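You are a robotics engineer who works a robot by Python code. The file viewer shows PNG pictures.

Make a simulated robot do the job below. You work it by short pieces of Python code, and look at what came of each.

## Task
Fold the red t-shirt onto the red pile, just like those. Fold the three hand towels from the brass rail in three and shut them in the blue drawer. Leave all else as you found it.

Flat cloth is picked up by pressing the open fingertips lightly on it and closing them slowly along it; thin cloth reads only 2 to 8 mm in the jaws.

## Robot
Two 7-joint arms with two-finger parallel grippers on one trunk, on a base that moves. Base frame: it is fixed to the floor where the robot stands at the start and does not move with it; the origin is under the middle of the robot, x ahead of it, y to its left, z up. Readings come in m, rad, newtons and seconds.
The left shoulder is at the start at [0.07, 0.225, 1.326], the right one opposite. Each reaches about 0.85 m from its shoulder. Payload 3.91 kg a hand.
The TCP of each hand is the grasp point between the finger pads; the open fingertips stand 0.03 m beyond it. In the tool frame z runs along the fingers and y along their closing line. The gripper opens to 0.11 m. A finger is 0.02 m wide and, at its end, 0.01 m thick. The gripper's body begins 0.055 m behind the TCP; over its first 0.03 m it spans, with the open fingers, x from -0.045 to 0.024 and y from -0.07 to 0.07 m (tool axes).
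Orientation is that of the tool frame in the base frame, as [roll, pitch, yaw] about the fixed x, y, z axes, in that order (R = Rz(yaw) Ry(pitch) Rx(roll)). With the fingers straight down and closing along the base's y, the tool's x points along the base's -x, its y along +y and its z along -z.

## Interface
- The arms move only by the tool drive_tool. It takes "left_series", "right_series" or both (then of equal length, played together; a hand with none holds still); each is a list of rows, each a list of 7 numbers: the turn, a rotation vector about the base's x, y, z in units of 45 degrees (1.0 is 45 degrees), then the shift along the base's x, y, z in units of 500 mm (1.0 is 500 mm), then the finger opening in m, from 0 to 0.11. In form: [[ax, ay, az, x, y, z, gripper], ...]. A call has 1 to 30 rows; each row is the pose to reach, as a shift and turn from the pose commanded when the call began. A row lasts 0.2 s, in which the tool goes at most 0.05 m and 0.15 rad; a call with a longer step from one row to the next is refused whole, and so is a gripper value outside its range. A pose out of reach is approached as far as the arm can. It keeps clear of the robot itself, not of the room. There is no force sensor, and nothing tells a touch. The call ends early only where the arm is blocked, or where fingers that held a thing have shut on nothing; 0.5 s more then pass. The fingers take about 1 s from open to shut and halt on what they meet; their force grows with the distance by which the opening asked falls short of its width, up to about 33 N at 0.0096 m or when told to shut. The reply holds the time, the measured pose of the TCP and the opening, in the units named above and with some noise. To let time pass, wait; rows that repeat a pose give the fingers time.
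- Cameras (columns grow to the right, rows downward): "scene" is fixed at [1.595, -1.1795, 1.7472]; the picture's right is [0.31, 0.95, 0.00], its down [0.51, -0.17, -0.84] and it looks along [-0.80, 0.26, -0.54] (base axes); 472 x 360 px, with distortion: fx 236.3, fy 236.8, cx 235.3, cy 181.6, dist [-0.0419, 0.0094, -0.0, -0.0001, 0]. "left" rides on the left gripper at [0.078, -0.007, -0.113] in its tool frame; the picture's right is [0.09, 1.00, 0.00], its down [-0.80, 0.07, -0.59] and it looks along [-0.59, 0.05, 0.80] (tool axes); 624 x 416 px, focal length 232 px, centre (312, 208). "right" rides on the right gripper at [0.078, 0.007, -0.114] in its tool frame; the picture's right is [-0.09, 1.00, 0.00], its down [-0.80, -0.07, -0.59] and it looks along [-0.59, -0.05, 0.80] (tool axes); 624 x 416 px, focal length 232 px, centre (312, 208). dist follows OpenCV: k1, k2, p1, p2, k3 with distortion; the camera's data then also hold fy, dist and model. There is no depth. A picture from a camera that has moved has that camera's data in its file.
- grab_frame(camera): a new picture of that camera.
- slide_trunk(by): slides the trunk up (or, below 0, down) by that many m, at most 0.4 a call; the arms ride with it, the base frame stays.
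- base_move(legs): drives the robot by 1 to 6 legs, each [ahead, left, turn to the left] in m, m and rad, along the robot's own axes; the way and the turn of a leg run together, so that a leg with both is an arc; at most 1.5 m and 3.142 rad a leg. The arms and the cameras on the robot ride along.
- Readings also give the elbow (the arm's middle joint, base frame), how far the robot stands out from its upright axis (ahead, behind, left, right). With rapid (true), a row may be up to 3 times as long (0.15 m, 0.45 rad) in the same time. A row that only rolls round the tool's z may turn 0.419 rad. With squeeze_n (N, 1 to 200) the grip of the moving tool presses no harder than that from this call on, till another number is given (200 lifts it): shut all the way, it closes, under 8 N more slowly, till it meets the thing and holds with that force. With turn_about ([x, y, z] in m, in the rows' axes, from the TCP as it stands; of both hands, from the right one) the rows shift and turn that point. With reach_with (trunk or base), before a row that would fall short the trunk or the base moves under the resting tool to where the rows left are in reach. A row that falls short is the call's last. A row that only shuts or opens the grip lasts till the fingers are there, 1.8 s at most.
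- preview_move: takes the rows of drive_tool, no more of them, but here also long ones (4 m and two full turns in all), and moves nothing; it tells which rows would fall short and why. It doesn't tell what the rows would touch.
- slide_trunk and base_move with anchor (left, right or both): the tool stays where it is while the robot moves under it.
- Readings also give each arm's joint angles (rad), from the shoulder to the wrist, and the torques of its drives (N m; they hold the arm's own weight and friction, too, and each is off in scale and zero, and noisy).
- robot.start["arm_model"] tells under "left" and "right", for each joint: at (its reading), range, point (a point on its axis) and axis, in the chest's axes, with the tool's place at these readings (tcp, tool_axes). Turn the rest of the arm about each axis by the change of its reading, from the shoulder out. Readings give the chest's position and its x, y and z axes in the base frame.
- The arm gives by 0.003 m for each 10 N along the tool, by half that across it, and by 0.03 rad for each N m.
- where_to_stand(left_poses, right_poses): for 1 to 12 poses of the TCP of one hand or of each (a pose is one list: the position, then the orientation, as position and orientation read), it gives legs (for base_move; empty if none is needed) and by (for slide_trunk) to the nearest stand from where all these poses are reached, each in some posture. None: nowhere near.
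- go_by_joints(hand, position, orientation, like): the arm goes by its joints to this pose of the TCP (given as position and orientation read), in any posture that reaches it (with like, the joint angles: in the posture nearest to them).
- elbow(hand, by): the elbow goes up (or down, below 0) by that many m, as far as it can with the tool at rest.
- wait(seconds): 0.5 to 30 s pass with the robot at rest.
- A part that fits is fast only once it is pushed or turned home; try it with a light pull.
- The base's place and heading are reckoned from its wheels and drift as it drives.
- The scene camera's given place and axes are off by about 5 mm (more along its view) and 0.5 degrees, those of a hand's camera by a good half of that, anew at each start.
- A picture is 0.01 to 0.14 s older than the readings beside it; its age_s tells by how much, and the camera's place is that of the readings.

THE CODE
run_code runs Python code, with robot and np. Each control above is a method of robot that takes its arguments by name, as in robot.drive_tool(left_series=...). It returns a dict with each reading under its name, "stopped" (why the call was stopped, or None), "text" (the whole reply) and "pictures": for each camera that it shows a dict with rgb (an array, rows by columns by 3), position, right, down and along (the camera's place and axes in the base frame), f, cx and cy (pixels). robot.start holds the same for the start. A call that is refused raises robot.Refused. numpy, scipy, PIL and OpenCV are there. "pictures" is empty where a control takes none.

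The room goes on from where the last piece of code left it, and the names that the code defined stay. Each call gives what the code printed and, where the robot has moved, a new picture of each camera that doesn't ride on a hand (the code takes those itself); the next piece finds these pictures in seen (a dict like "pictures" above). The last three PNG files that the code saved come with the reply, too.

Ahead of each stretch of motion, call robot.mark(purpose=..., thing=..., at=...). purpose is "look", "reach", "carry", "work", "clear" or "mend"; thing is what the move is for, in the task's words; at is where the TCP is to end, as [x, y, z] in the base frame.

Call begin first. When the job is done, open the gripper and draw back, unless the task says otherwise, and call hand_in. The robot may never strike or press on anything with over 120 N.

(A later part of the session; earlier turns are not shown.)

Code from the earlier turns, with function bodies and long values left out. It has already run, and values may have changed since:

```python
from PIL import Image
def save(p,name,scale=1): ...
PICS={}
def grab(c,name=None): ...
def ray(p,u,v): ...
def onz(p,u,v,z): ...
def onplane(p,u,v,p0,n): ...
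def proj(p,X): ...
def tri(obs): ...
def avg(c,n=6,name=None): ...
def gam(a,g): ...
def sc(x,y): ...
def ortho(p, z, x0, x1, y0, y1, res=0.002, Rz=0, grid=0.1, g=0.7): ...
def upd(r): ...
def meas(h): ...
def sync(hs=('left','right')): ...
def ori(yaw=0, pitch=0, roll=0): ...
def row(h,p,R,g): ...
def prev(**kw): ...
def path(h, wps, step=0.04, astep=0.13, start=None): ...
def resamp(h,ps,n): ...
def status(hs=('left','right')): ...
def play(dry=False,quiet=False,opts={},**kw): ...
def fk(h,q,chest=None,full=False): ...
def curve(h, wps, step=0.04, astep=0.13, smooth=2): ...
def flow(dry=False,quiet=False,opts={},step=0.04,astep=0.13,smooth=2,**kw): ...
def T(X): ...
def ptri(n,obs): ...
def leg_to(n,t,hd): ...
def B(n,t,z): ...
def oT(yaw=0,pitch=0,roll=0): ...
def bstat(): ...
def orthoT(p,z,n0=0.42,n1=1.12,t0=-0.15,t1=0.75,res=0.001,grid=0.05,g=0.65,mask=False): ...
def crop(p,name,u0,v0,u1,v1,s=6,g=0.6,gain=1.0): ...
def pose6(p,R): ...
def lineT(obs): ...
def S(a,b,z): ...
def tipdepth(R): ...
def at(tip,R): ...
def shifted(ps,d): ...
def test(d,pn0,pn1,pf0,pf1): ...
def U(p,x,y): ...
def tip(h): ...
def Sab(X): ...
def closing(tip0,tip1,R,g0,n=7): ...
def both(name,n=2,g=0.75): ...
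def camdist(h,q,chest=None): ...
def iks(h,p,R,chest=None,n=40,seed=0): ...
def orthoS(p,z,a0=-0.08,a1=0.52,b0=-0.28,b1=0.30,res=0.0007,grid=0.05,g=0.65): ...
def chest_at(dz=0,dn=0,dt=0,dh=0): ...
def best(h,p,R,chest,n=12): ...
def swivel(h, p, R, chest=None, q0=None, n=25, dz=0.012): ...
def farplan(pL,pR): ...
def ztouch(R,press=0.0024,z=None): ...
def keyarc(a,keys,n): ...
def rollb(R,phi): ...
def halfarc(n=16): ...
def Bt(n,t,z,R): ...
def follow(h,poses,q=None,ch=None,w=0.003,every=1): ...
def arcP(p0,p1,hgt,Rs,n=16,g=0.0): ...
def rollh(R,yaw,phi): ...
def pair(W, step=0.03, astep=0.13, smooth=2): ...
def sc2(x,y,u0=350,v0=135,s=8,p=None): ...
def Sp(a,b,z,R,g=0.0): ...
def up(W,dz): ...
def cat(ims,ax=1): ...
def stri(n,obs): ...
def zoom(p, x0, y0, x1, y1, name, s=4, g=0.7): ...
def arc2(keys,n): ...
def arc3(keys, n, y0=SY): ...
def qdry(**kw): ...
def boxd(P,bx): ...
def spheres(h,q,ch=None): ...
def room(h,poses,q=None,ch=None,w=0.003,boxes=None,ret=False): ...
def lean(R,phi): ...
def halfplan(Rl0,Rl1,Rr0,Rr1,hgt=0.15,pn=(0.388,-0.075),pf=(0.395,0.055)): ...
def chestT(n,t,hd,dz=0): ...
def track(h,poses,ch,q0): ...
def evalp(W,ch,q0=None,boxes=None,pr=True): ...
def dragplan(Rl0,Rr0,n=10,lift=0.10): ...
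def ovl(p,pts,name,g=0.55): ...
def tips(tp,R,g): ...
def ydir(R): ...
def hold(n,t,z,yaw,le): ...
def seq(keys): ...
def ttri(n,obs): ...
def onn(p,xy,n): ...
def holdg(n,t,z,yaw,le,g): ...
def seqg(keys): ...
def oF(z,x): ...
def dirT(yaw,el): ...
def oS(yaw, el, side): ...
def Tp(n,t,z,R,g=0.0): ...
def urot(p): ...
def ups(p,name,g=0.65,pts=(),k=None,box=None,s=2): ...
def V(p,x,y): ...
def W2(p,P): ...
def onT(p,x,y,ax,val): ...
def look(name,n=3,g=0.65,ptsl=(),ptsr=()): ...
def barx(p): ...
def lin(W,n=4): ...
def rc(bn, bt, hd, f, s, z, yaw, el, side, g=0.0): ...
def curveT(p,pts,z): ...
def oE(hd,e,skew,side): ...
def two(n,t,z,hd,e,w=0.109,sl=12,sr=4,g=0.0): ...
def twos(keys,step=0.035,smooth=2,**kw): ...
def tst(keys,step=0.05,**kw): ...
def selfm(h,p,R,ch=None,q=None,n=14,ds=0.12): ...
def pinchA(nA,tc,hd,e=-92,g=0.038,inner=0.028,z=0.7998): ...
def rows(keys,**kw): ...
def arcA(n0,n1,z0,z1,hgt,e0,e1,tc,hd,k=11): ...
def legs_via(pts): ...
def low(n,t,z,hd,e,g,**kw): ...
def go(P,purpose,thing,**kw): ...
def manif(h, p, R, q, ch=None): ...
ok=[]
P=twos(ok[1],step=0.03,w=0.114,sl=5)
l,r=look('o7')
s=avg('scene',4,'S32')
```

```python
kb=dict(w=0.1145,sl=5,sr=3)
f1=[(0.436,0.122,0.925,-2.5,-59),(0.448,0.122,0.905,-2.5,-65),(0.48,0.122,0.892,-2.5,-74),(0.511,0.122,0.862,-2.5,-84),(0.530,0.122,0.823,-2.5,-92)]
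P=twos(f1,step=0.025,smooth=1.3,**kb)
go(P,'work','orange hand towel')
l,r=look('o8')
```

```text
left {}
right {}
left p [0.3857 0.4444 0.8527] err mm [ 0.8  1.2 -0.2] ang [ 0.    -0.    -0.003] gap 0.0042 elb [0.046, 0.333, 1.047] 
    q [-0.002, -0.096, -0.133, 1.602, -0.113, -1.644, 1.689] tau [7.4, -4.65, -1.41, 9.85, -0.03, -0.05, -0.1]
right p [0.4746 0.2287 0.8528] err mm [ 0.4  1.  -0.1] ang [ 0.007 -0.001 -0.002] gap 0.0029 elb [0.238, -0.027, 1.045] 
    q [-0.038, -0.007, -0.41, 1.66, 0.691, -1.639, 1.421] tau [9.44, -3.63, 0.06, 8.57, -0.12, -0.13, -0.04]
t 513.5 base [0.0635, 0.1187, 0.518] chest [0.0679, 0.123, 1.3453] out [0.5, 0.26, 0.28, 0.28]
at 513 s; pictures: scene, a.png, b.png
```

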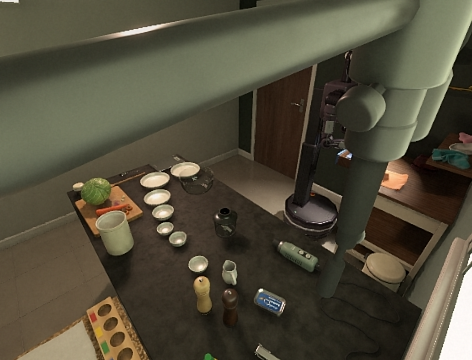

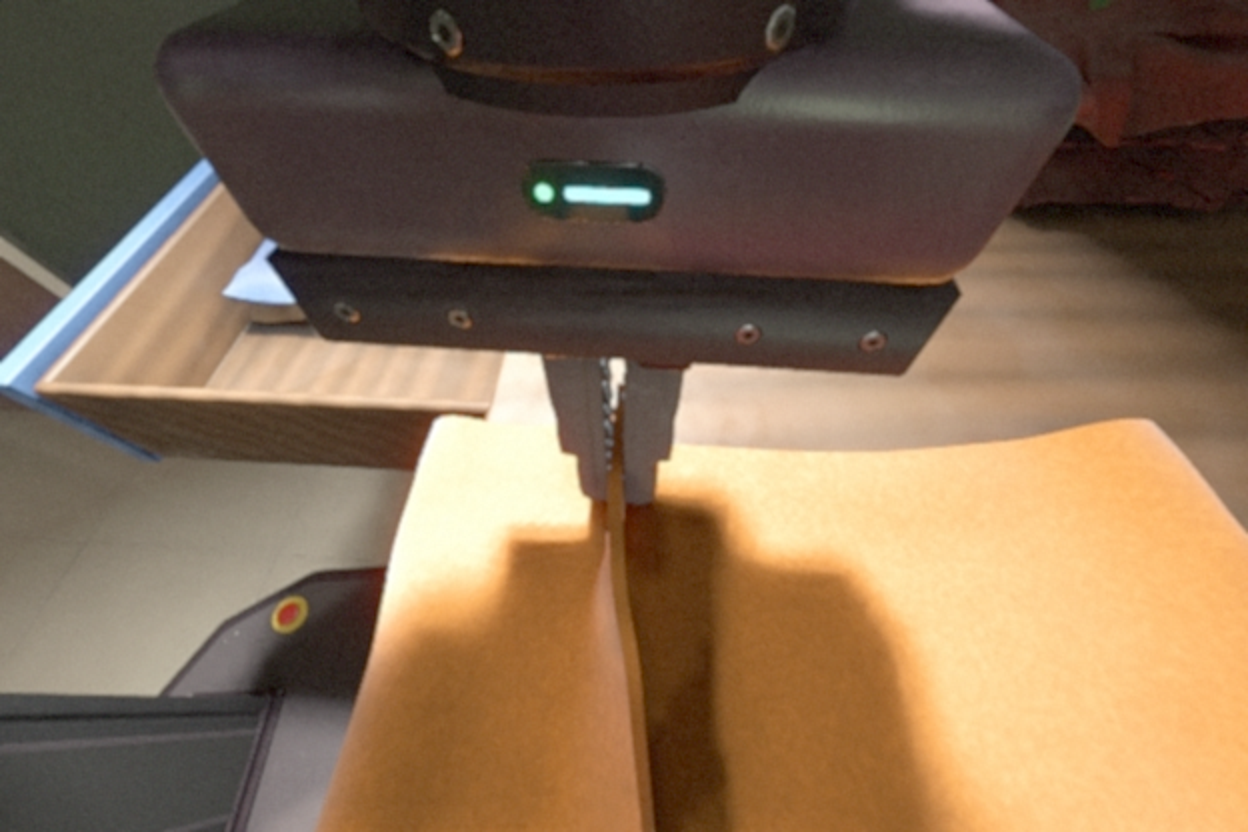

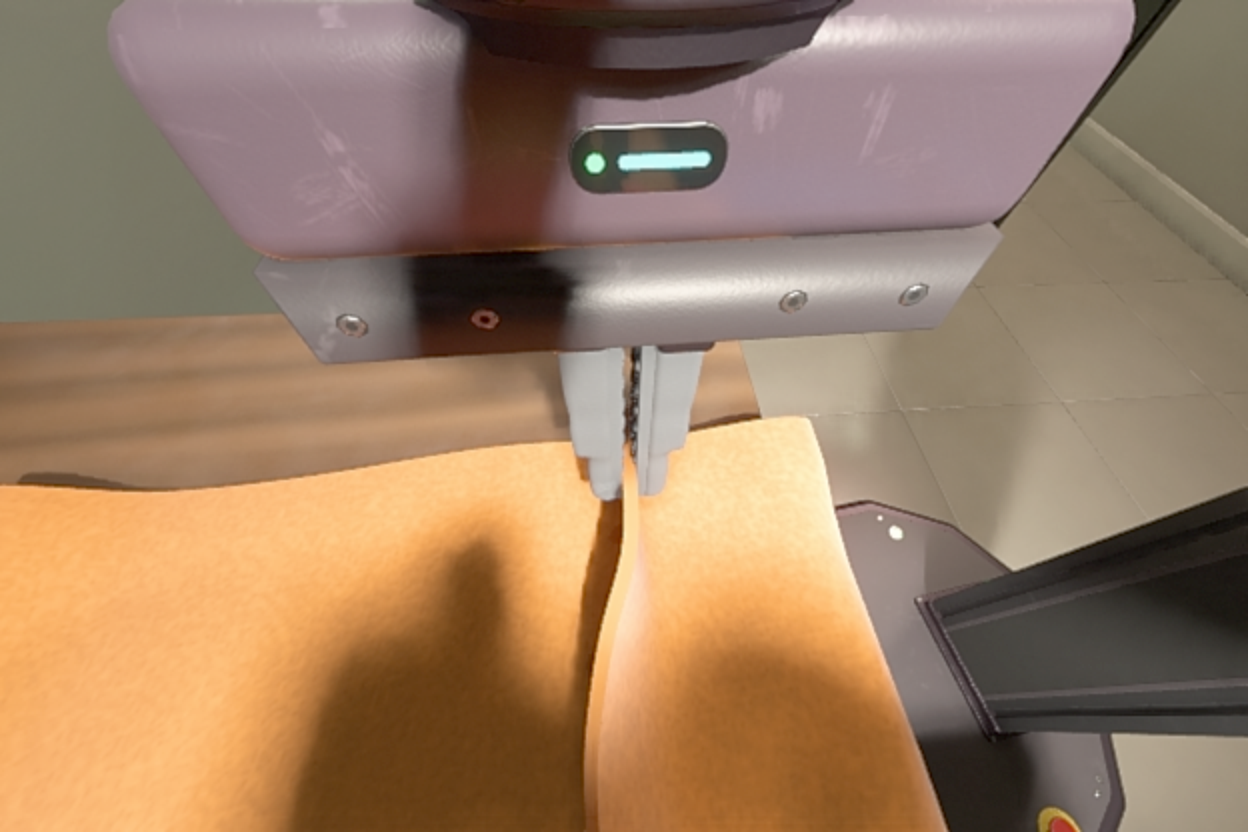

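```python
l7,r7=PICS['Lo7'],PICS['Ro7']
ttri('far L',[V(l7,574,451),V(l,1150,421)])
for z in (0.807,0.815): print(z,'crease',onT(l,434,421,'z',z),onT(l,388,570,'z',z),onT(l,318,830,'z',z),onT(r,808,419,'z',z),onT(r,850,570,'z',z),onT(r,942,830,'z',z))
print('table',onT(l,504,354,'z',0.8),onT(l,486,416,'z',0.8),onT(r,741,342,'z',0.8),onT(r,763,417,'z',0.8))
print('sides',onT(l,700,446,'z',0.804),onT(l,900,451,'z',0.804),onT(r,170,491,'z',0.804),onT(r,500,447,'z',0.804))
print('shadow',onT(r,22,474,'z',0.8))
print(T(tip('left')),T(tip('right')))
s=avg('scene',4,'S33'); Image.fromarray(gam(s['rgb'],0.7)).crop((370,150,430,205)).resize((1080,990),Image.BICUBIC).save('c.png')
```

```text
far L [0.726 0.266 0.821] [[0.6, -0.3], [-1.6, 1.2]]
0.807 crease [0.454  0.2688 0.807 ] [0.4533 0.2075 0.807 ] [0.4553 0.1379 0.807 ] [ 0.4419 -0.0175  0.807 ] [0.4495 0.0453 0.807 ] [0.4523 0.1145 0.807 ]
0.815 crease [0.4584 0.2641 0.815 ] [0.4577 0.2058 0.815 ] [0.4597 0.1396 0.815 ] [ 0.4468 -0.0128  0.815 ] [0.4539 0.0469 0.815 ] [0.4566 0.1127 0.815 ]
table [0.4748 0.3107 0.8   ] [0.4729 0.2758 0.8   ] [ 0.4553 -0.0693  0.8   ] [ 0.4576 -0.0248  0.8   ]
sides [0.5655 0.2606 0.804 ] [0.6437 0.2599 0.804 ] [ 0.6925 -0.0146  0.804 ] [ 0.5717 -0.0199  0.804 ]
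shadow [ 0.7533 -0.0306  0.8   ]
[0.5362 0.2372 0.8228] [0.5259 0.0085 0.8229]
at 513 s; pictures: c.png
```

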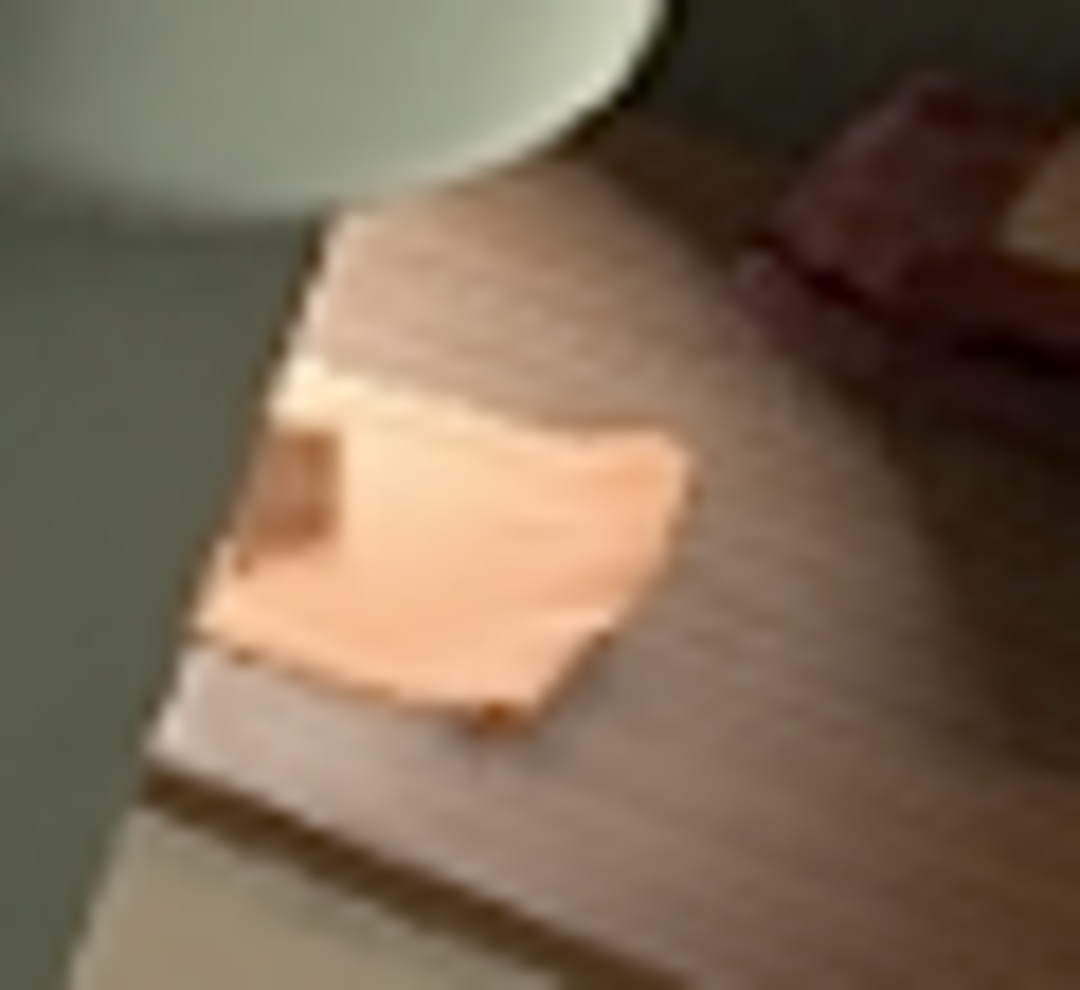

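```python
ups(l,'a.png',box=(980,370,1248,600),s=4,g=0.9)
ups(PICS['Ro7'],'b.png',box=(100,380,300,540),s=5,g=0.8)
kb=dict(w=0.1145,sl=5)
for sr in (3,8):
  for es in [(-82,-64,-44,-27),(-84,-70,-50,-32),(-80,-58,-36,-20)]:
    K=[(0.525,0.122,0.90,-2.5,es[0]),(0.565,0.122,1.0,-2.5,es[1]),(0.665,0.122,1.135,-2.5,es[2]),(0.745,0.122,1.255,-2.5,es[3])]
    P=twos(K,step=0.035,sr=sr,**kb); print(sr,es,len(P['left']),qdry(**P)[:160])
```

```text
3 (-82, -64, -44, -27) 14 every row is in reach
3 (-84, -70, -50, -32) 14 every row is in reach
3 (-80, -58, -36, -20) 14 every row is in reach
8 (-82, -64, -44, -27) 14 every row is in reach
8 (-84, -70, -50, -32) 14 every row is in reach
8 (-80, -58, -36, -20) 14 every row is in reach
at 513 s; pictures: scene, a.png, b.png
```

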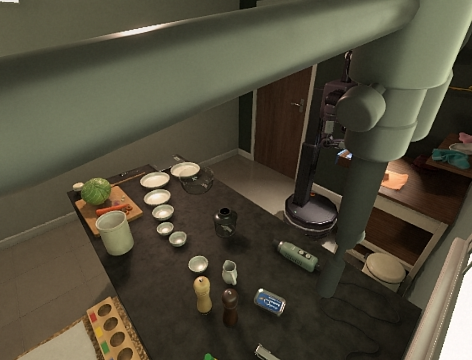

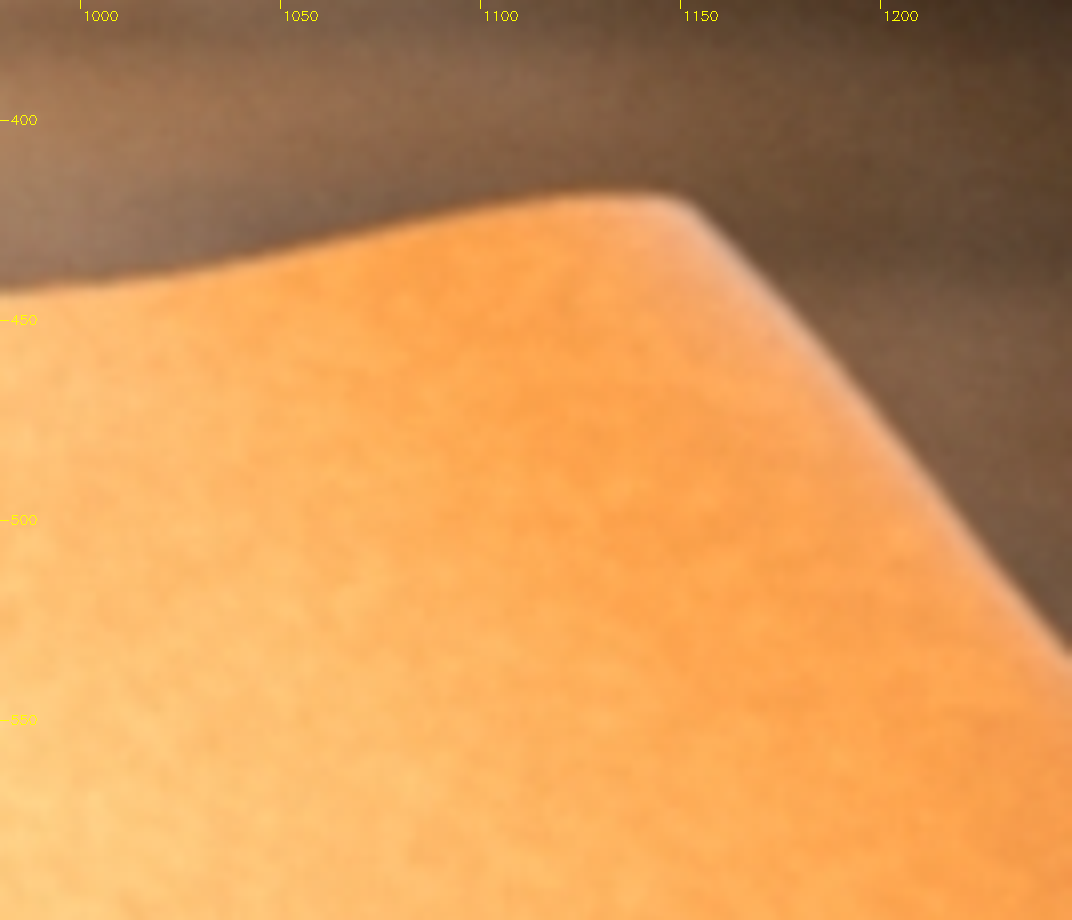

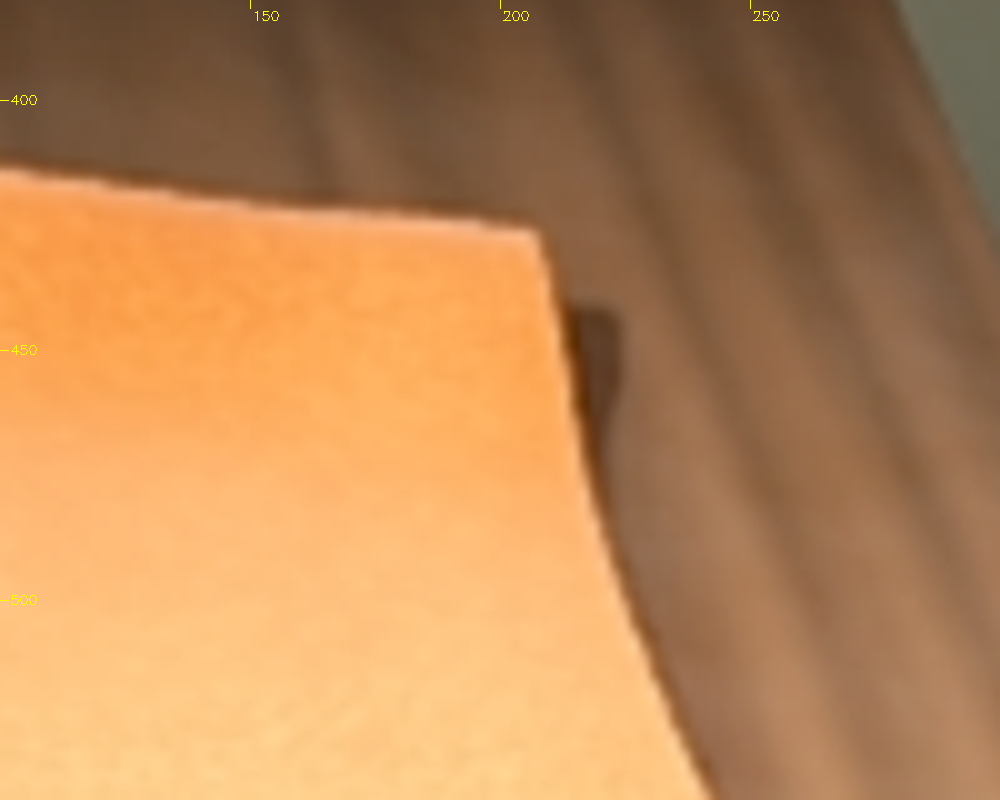

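```python
K=[(0.525,0.122,0.90,-2.5,-82),(0.565,0.122,1.0,-2.5,-64),(0.665,0.122,1.135,-2.5,-44),(0.745,0.122,1.26,-2.5,-28)]
P=twos(K,step=0.032,sr=5,**kb)
go(P,'mend','orange hand towel')
r_=robot.wait(seconds=1.5); upd(r_)
l,r=look('o9',n=2)
s=avg('scene',3,'S34'); Image.fromarray(gam(s['rgb'],0.7)).crop((380,130,440,200)).resize((900,1050),Image.BICUBIC).save('c.png')
```

```text
left {}
right {}
left p [0.5548 0.5238 1.2736] err mm [ 0.4  0.3 -0.4] ang [-0.002 -0.003 -0.002] gap 0.0043 elb [0.168, 0.394, 1.091] 
    q [0.482, -0.122, -0.15, 1.993, -0.096, -1.398, 1.662] tau [11.24, -4.35, -0.86, 8.14, 0.18, 0.74, -0.08]
right p [0.6436 0.3081 1.2739] err mm [-0.5  1.  -0.1] ang [0.005 0.004 0.001] gap 0.0029 elb [0.444, -0.026, 1.127] 
    q [0.651, 0.349, -0.646, 2.075, 0.616, -1.531, 1.742] tau [16.59, -0.72, 7.57, 5.62, 0.13, 1.25, -0.05]
t 517.8 base [0.0635, 0.1187, 0.518] chest [0.0694, 0.1232, 1.3449] out [0.66, 0.26, 0.29, 0.39]
at 520 s; pictures: scene, a.png, b.png, c.png
```

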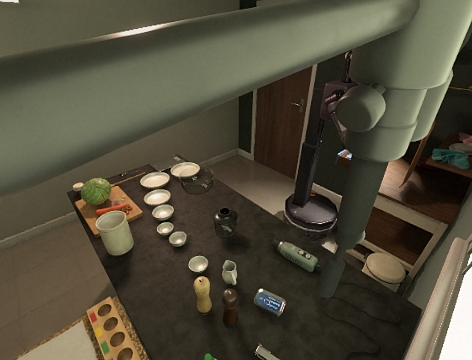

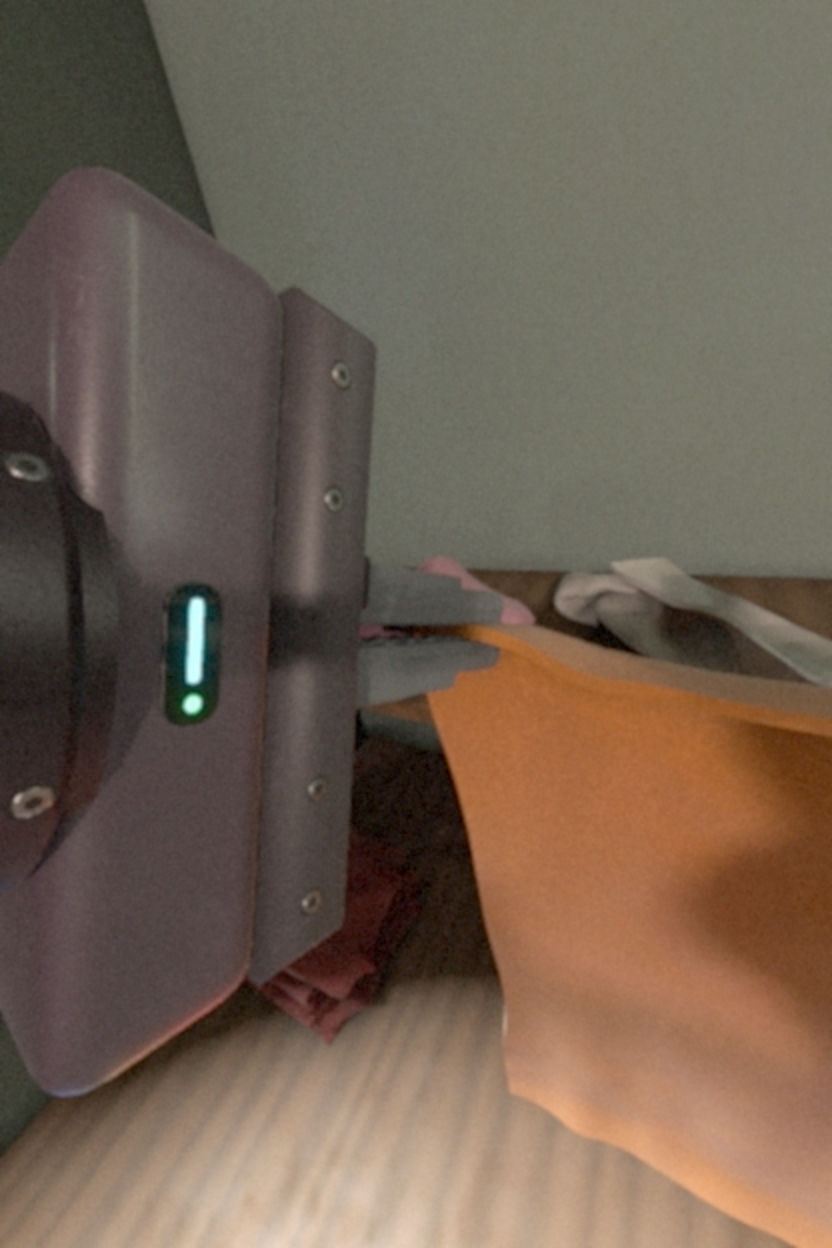

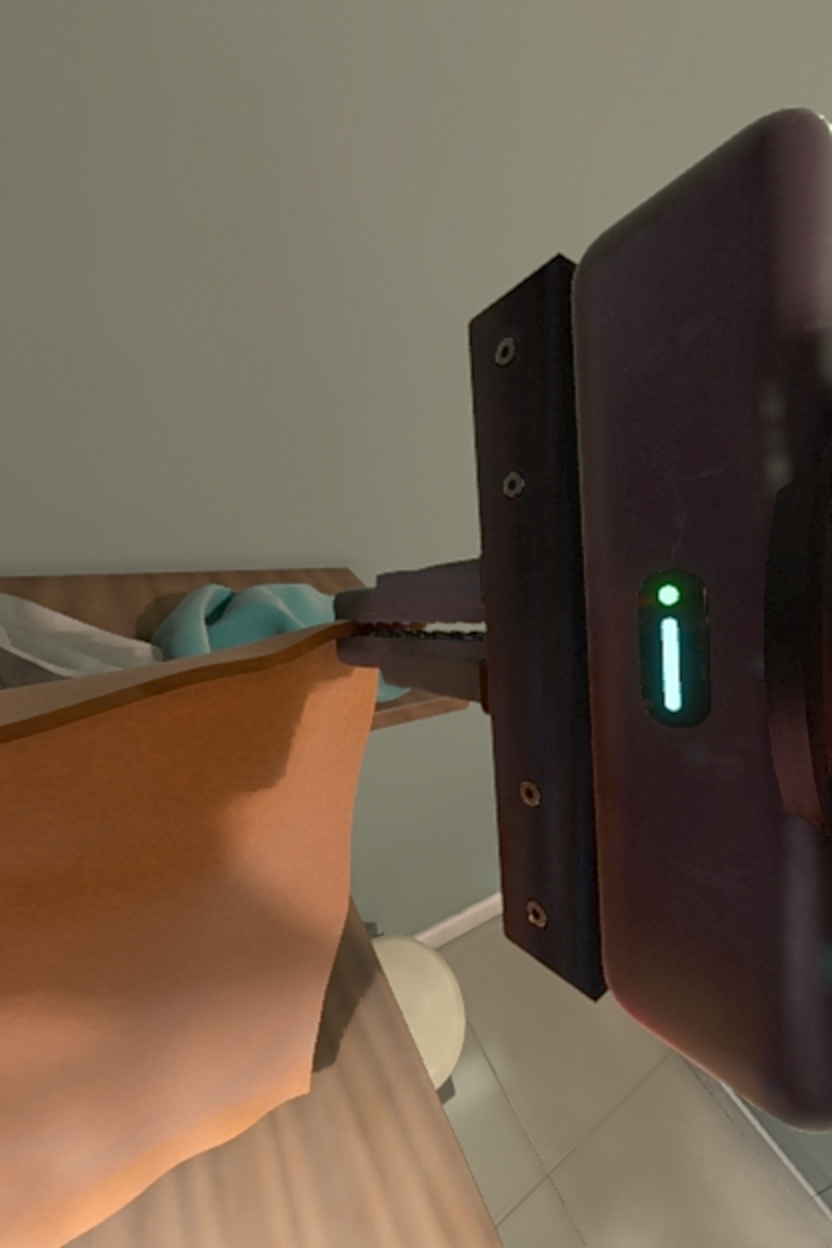

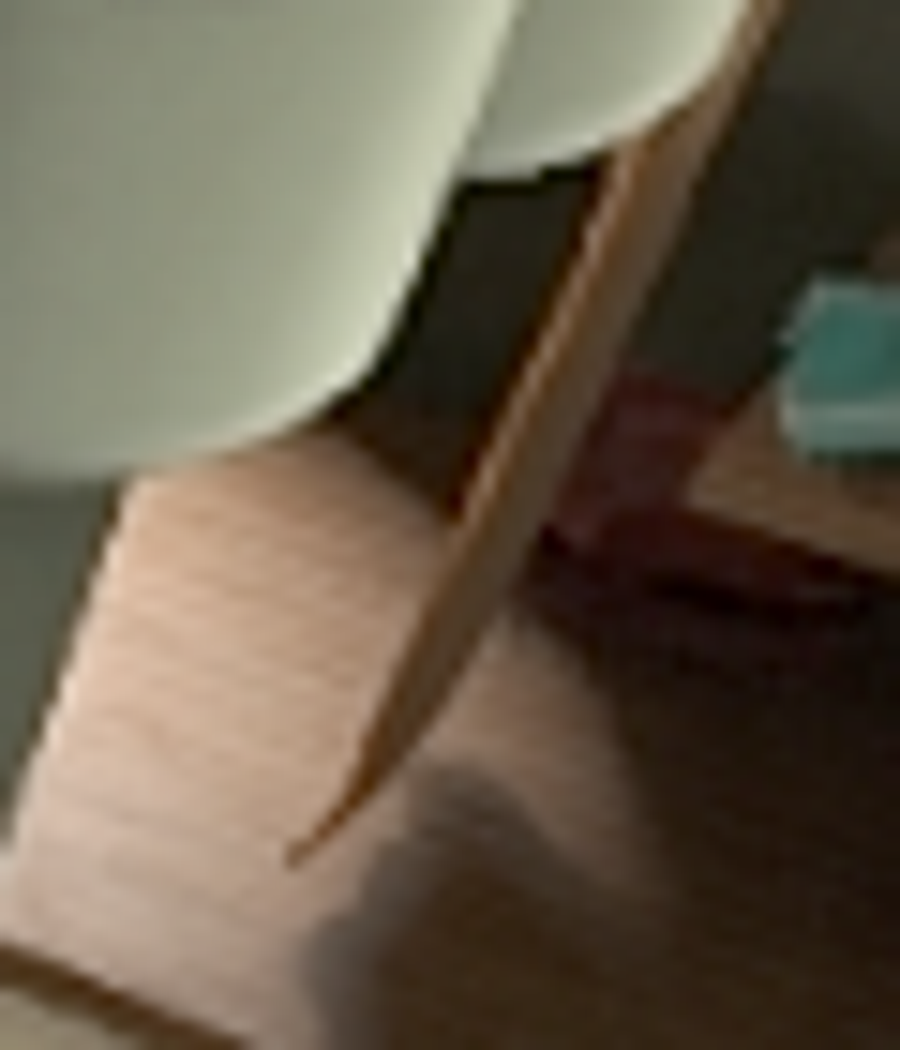

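```python
for t in (-0.012,-0.018,-0.024): print('R',t,onT(r,310,1092,'t',t),onT(r,315,1040,'t',t),onT(r,325,980,'t',t))
for t in (0.258,0.264,0.27): print('L',t,onT(l,510,1092,'t',t),onT(l,503,1015,'t',t))
print('shadow',onT(r,330,1067,'z',0.8),onT(r,313,1073,'z',0.8))
S=PICS['S34']; sp=(S,380+290/15-0.5,130+868/15-0.5)
ttri('R corner',[V(r,310,1092),sp])
# drift of the scene camera against my frame: use the shelf corner and the table corner
for z in (0.82,0.83,0.84,0.85): print(z,onT(r,310,1092,'z',z),onT(l,510,1092,'z',z),onT(r,60,1246,'z',z),T(onplane(*sp,np.array([0,0,z]),np.array([0,0,1.0]))))
ups(r,'a.png',box=(150,900,450,1200),s=3,g=0.7);
```

```text
R -0.012 [ 0.7438 -0.012   0.8245] [ 0.7495 -0.012   0.9001] [ 0.7499 -0.012   0.9831]
R -0.018 [ 0.7524 -0.018   0.7906] [ 0.7584 -0.018   0.8713] [ 0.7588 -0.018   0.9598]
R -0.024 [ 0.7609 -0.024   0.7568] [ 0.7673 -0.024   0.8424] [ 0.7678 -0.024   0.9364]
L 0.258 [0.7421 0.258  0.8715] [0.7528 0.258  0.961 ]
L 0.264 [0.7513 0.264  0.8368] [0.7628 0.264  0.933 ]
L 0.27 [0.7605 0.27   0.8021] [0.7727 0.27   0.9049]
shadow [ 0.7567 -0.0372  0.8   ] [ 0.7601 -0.0229  0.8   ]
R corner [ 0.745 -0.007  0.847] [[4.4, -2.2], [-1.0, -0.1]]
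0.82 [ 0.745  -0.0128  0.82  ] [0.7558 0.2669 0.82  ] [0.754 0.149 0.82 ] [0.7444 0.049  0.82  ]
0.83 [ 0.7424 -0.011   0.83  ] [0.7531 0.2652 0.83  ] [0.7513 0.1477 0.83  ] [0.7466 0.0297 0.83  ]
0.84 [ 0.7399 -0.0092  0.84  ] [0.7505 0.2635 0.84  ] [0.7486 0.1463 0.84  ] [0.7488 0.0104 0.84  ]
0.85 [ 0.7374 -0.0075  0.85  ] [0.7478 0.2617 0.85  ] [0.7459 0.1449 0.85  ] [ 0.751  -0.0089  0.85  ]
at 520 s; pictures: a.png
```

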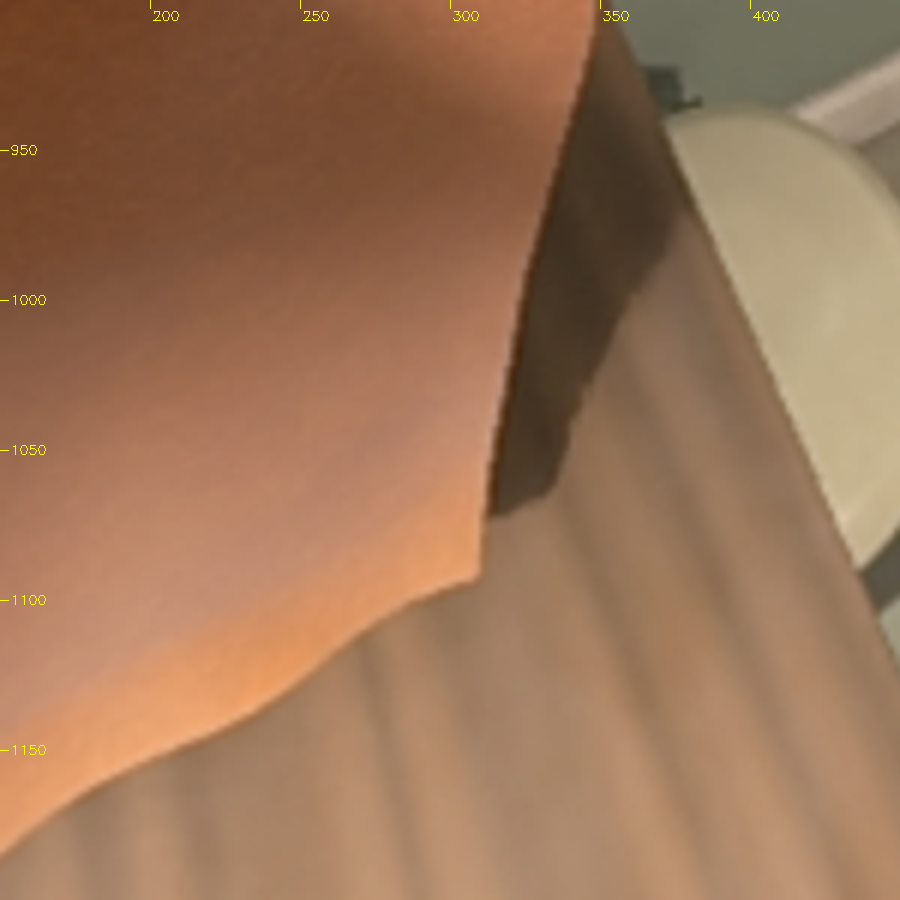

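```python
K=[(0.739,0.122,1.24,-2.5,-29),(0.72,0.122,1.227,-2.5,-30),(0.69,0.122,1.217,-2.5,-32),(0.662,0.122,1.201,-2.5,-34),(0.63,0.122,1.168,-2.5,-37)]
P=twos(K,step=0.015,smooth=1,sr=4,**kb); print(len(P['left']))
go(P,'mend','orange hand towel')
l,r=look('o10',n=2)
s=avg('scene',3,'S35'); Image.fromarray(gam(s['rgb'],0.7)).crop((380,150,430,200)).resize((1000,1000),Image.BICUBIC).save('c.png')
```

```text
11
left {}
right {}
left p [0.452  0.4754 1.1858] err mm [-0.5 -0.5 -0.2] ang [ 0.004 -0.001 -0.   ] gap 0.0043 elb [0.056, 0.362, 1.048] 
    q [0.077, -0.026, -0.204, 2.325, -0.173, -1.473, 1.778] tau [7.6, -4.21, -0.48, 8.04, 0.24, 0.58, -0.13]
right p [0.5409 0.2602 1.1866] err mm [-1.1  0.2  0.6] ang [ 0.006 -0.002  0.002] gap 0.0029 elb [0.456, -0.124, 1.157] 
    q [0.621, 0.709, -1.016, 2.374, 0.661, -1.658, 2.147] tau [11.39, 0.45, 8.95, 5.07, 0.52, 0.77, -0.05]
t 522.4 base [0.0635, 0.1187, 0.518] chest [0.0677, 0.1221, 1.3451] out [0.54, 0.26, 0.28, 0.48]
at 525 s; pictures: scene, a.png, b.png, c.png
```

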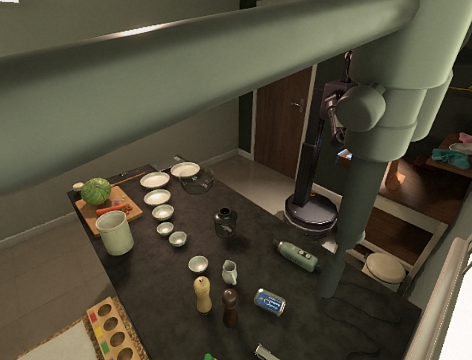

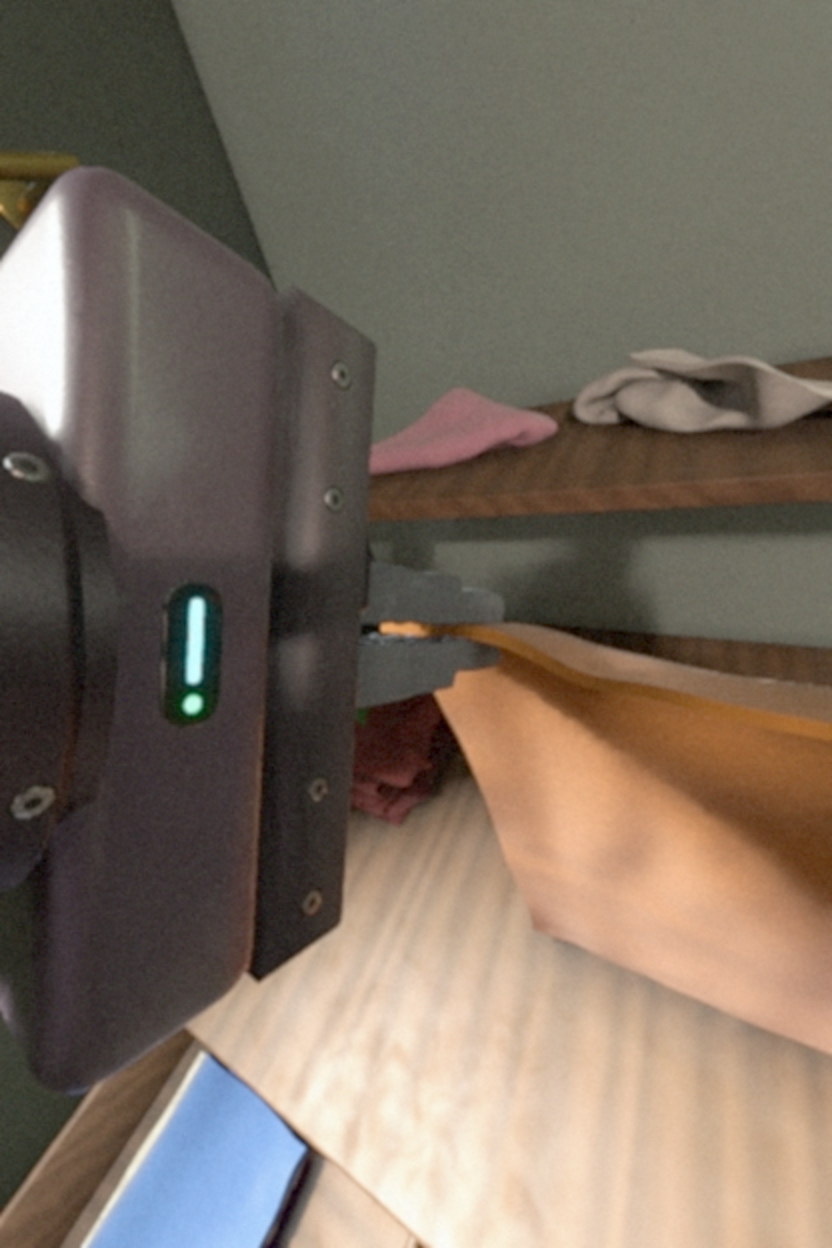

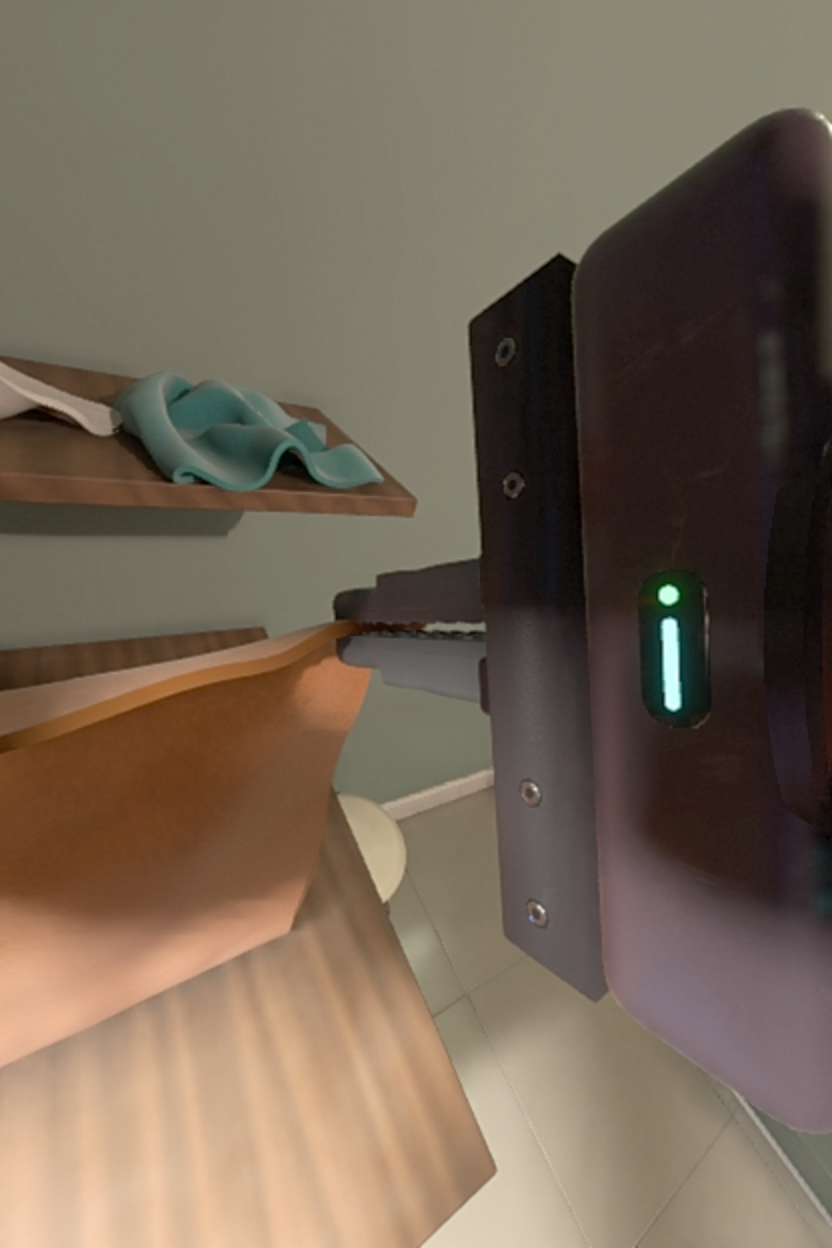

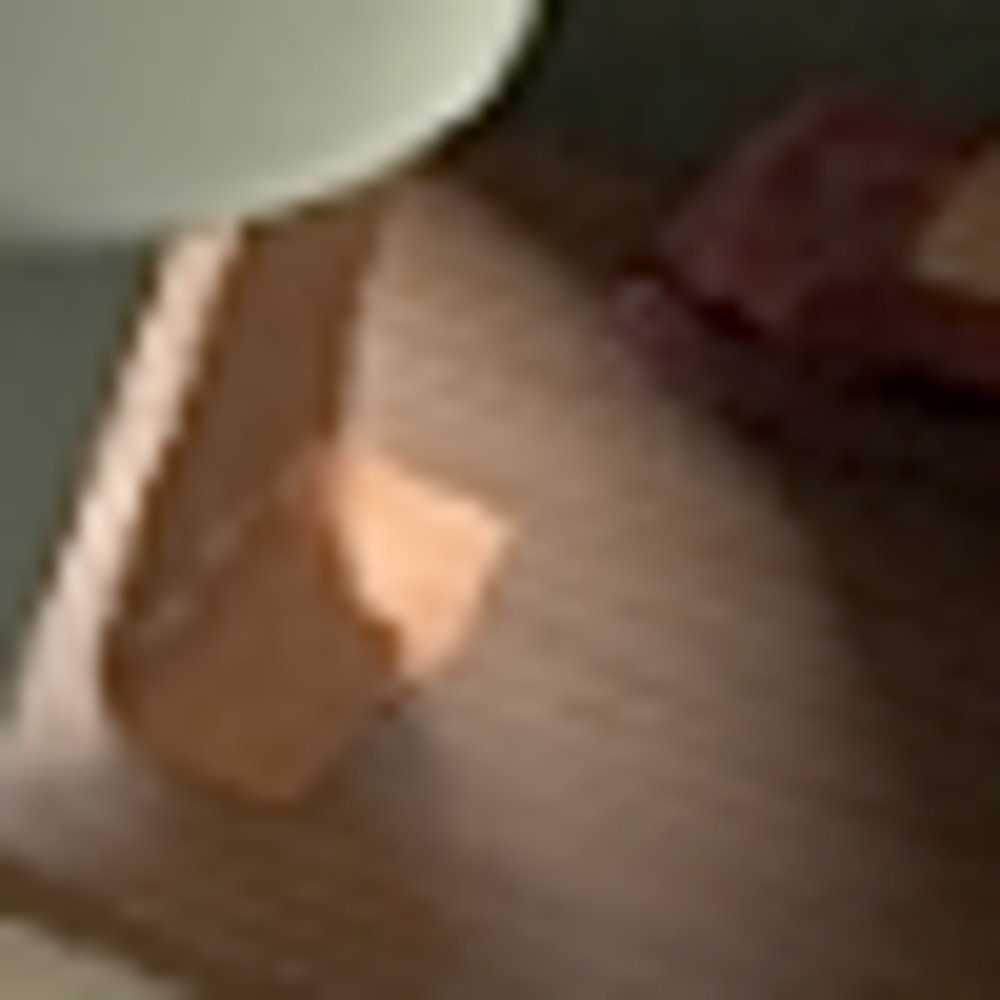

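```python
S=PICS['S35']
for x,y in [(283,805),(520,522)]: print(T(onplane(S,380+x/20-0.5,150+y/20-0.5,np.array([0,0,0.803]),np.array([0,0,1.0]))))
S=PICS['S33']
for x,y in [(530,722),(690,452)]: print('before',T(onplane(S,370+x/18-0.5,150+y/18-0.5,np.array([0,0,0.815]),np.array([0,0,1.0]))))
ok=[]
for es,sr in [((-44,-57),3),((-42,-56),2),((-47,-60),3),((-40,-54),4)]:
    K=[(0.56,0.122,1.09,-2.5,es[0]),(0.44,0.122,0.955,-2.5,es[1])]
    P=twos(K,step=0.03,sr=sr,**kb); t=qdry(**P); print(es,sr,t[:150])
    if 'fall short' not in t: ok.append(P)
```

```text
[0.7243 0.02   0.803 ]
[0.7245 0.3064 0.803 ]
before [0.7531 0.0276 0.815 ]
before [0.7358 0.3113 0.815 ]
(-44, -57) 3 every row is in reach
(-42, -56) 2 every row is in reach
(-47, -60) 3 every row is in reach
(-40, -54) 4 every row is in reach
at 525 s; pictures: scene
```

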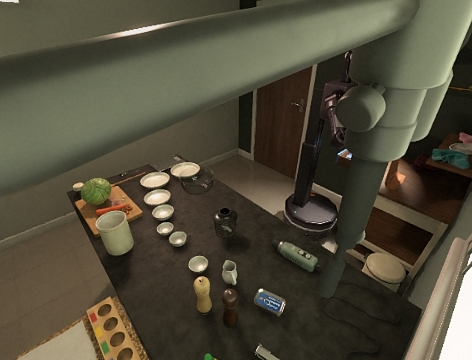

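```python
go(ok[0],'work','orange hand towel')
l,r=look('o11')
```

```text
left {}
right {}
left p [0.2871 0.3987 0.9799] err mm [-0.3  0.2 -0.2] ang [0.001 0.    0.003] gap 0.0042 elb [-0.171, 0.431, 1.122] 
    q [-0.567, 0.595, -0.428, 2.447, 0.099, -1.138, 2.066] tau [1.33, 1.55, 1.93, 10.22, 0.3, 0.34, -0.12]
right p [0.3764 0.1837 0.9808] err mm [-0.2  0.7  0.7] ang [ 0.006  0.004 -0.002] gap 0.0029 elb [0.485, -0.145, 1.212] 
    q [0.927, 0.857, -2.056, 2.424, 0.564, -1.522, 3.002] tau [8.06, 0.79, 6.37, 7.19, 0.5, 0.1, -0.02]
t 527.1 base [0.0635, 0.1187, 0.518] chest [0.0666, 0.1218, 1.3451] out [0.36, 0.26, 0.46, 0.52]
at 528 s; pictures: scene, a.png, b.png
```

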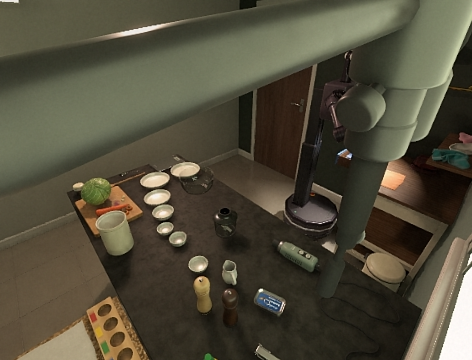

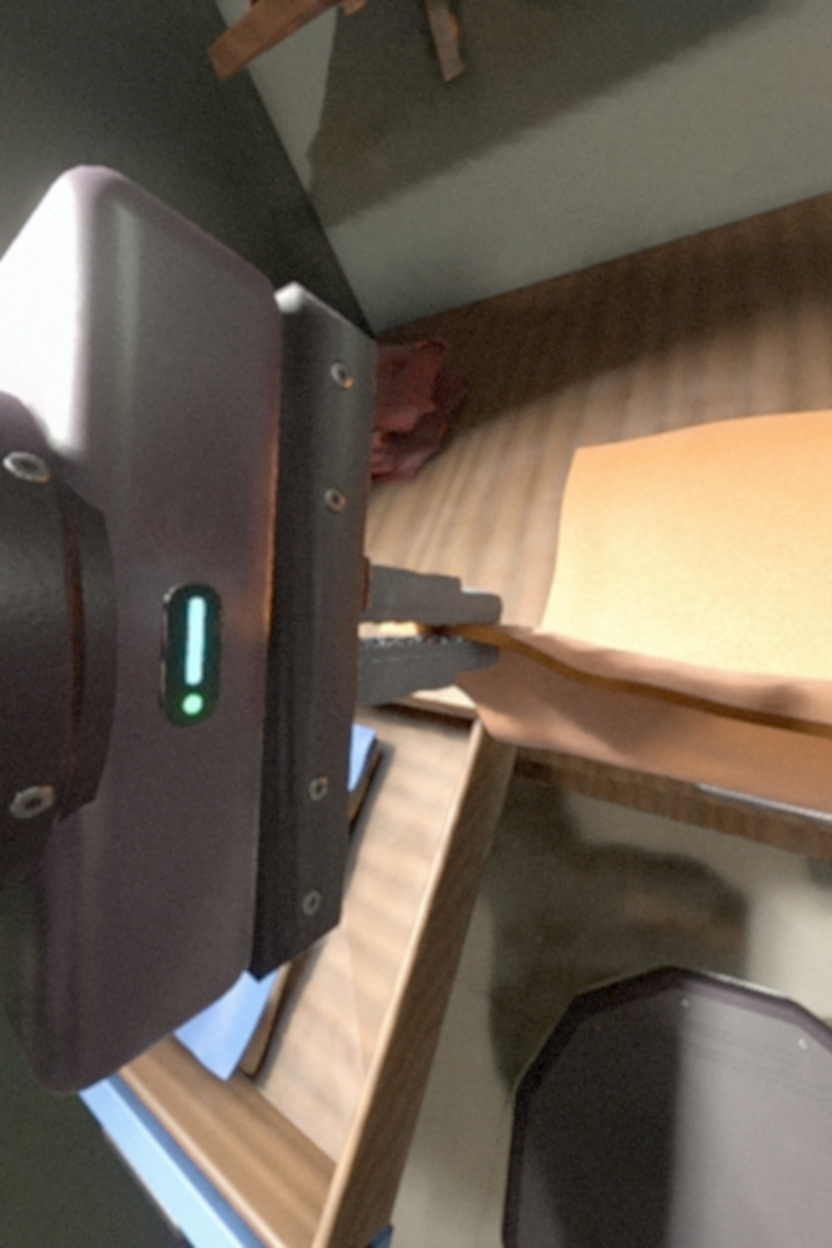

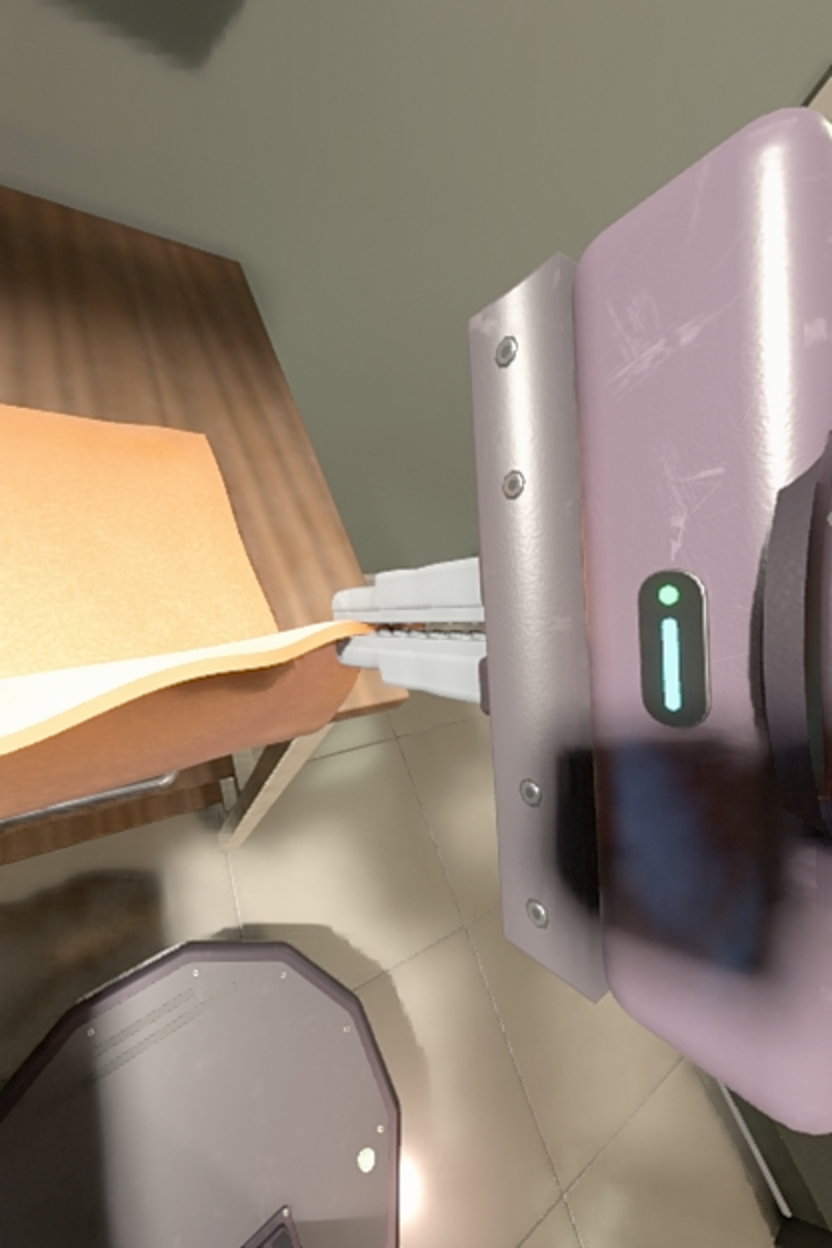

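```python
F=[onT(l,577,449,'z',0.805),onT(l,720,422,'z',0.805),onT(l,830,411,'z',0.805),onT(r,0,404,'z',0.805),onT(r,205,435,'z',0.805)]; print(np.round(F,4))
print('sides',onT(l,555,570,'z',0.804),onT(r,255,570,'z',0.804))
nf=np.mean([f[0] for f in F]); ntip=nf-0.19; print(nf,ntip)
kb=dict(w=0.1145,sl=5,sr=3)
f1=[(0.443,0.122,0.928,-2.5,-63),(0.474,0.122,0.905,-2.5,-73),(0.505,0.122,0.868,-2.5,-84),(ntip,0.122,0.823,-2.5,-92)]
P=twos(f1,step=0.025,**kb)
go(P,'work','orange hand towel')
l,r=look('o12')
```

```text
[[ 0.7227  0.2656  0.805 ]
 [ 0.7324  0.1599  0.805 ]
 [ 0.7277  0.095   0.805 ]
 [ 0.7323  0.1175  0.805 ]
 [ 0.7194 -0.0137  0.805 ]]
sides [0.5882 0.2617 0.804 ] [ 0.5748 -0.0183  0.804 ]
0.7268964189495078 0.5368964189495078
left {}
right {}
left p [0.392  0.4463 0.852 ] err mm [ 0.8  0.2 -0.9] ang [ 0.002 -0.003 -0.003] gap 0.0043 elb [0.053, 0.335, 1.047] 
    q [0.023, -0.105, -0.105, 1.574, -0.236, -1.641, 1.785] tau [7.75, -3.83, -1.62, 10.02, -0.06, -0.01, -0.12]
right p [0.4808 0.2312 0.8533] err mm [0.4 0.6 0.4] ang [ 0.003  0.003 -0.005] gap 0.0029 elb [0.246, -0.021, 1.045] 
    q [-0.005, -0.01, -0.417, 1.628, 0.756, -1.649, 1.368] tau [8.9, -3.58, -0.06, 8.47, -0.18, -0.07, -0.05]
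t 530.9 base [0.0635, 0.1187, 0.518] chest [0.0677, 0.1228, 1.3448] out [0.51, 0.26, 0.29, 0.28]
at 531 s; pictures: scene, a.png, b.png
```

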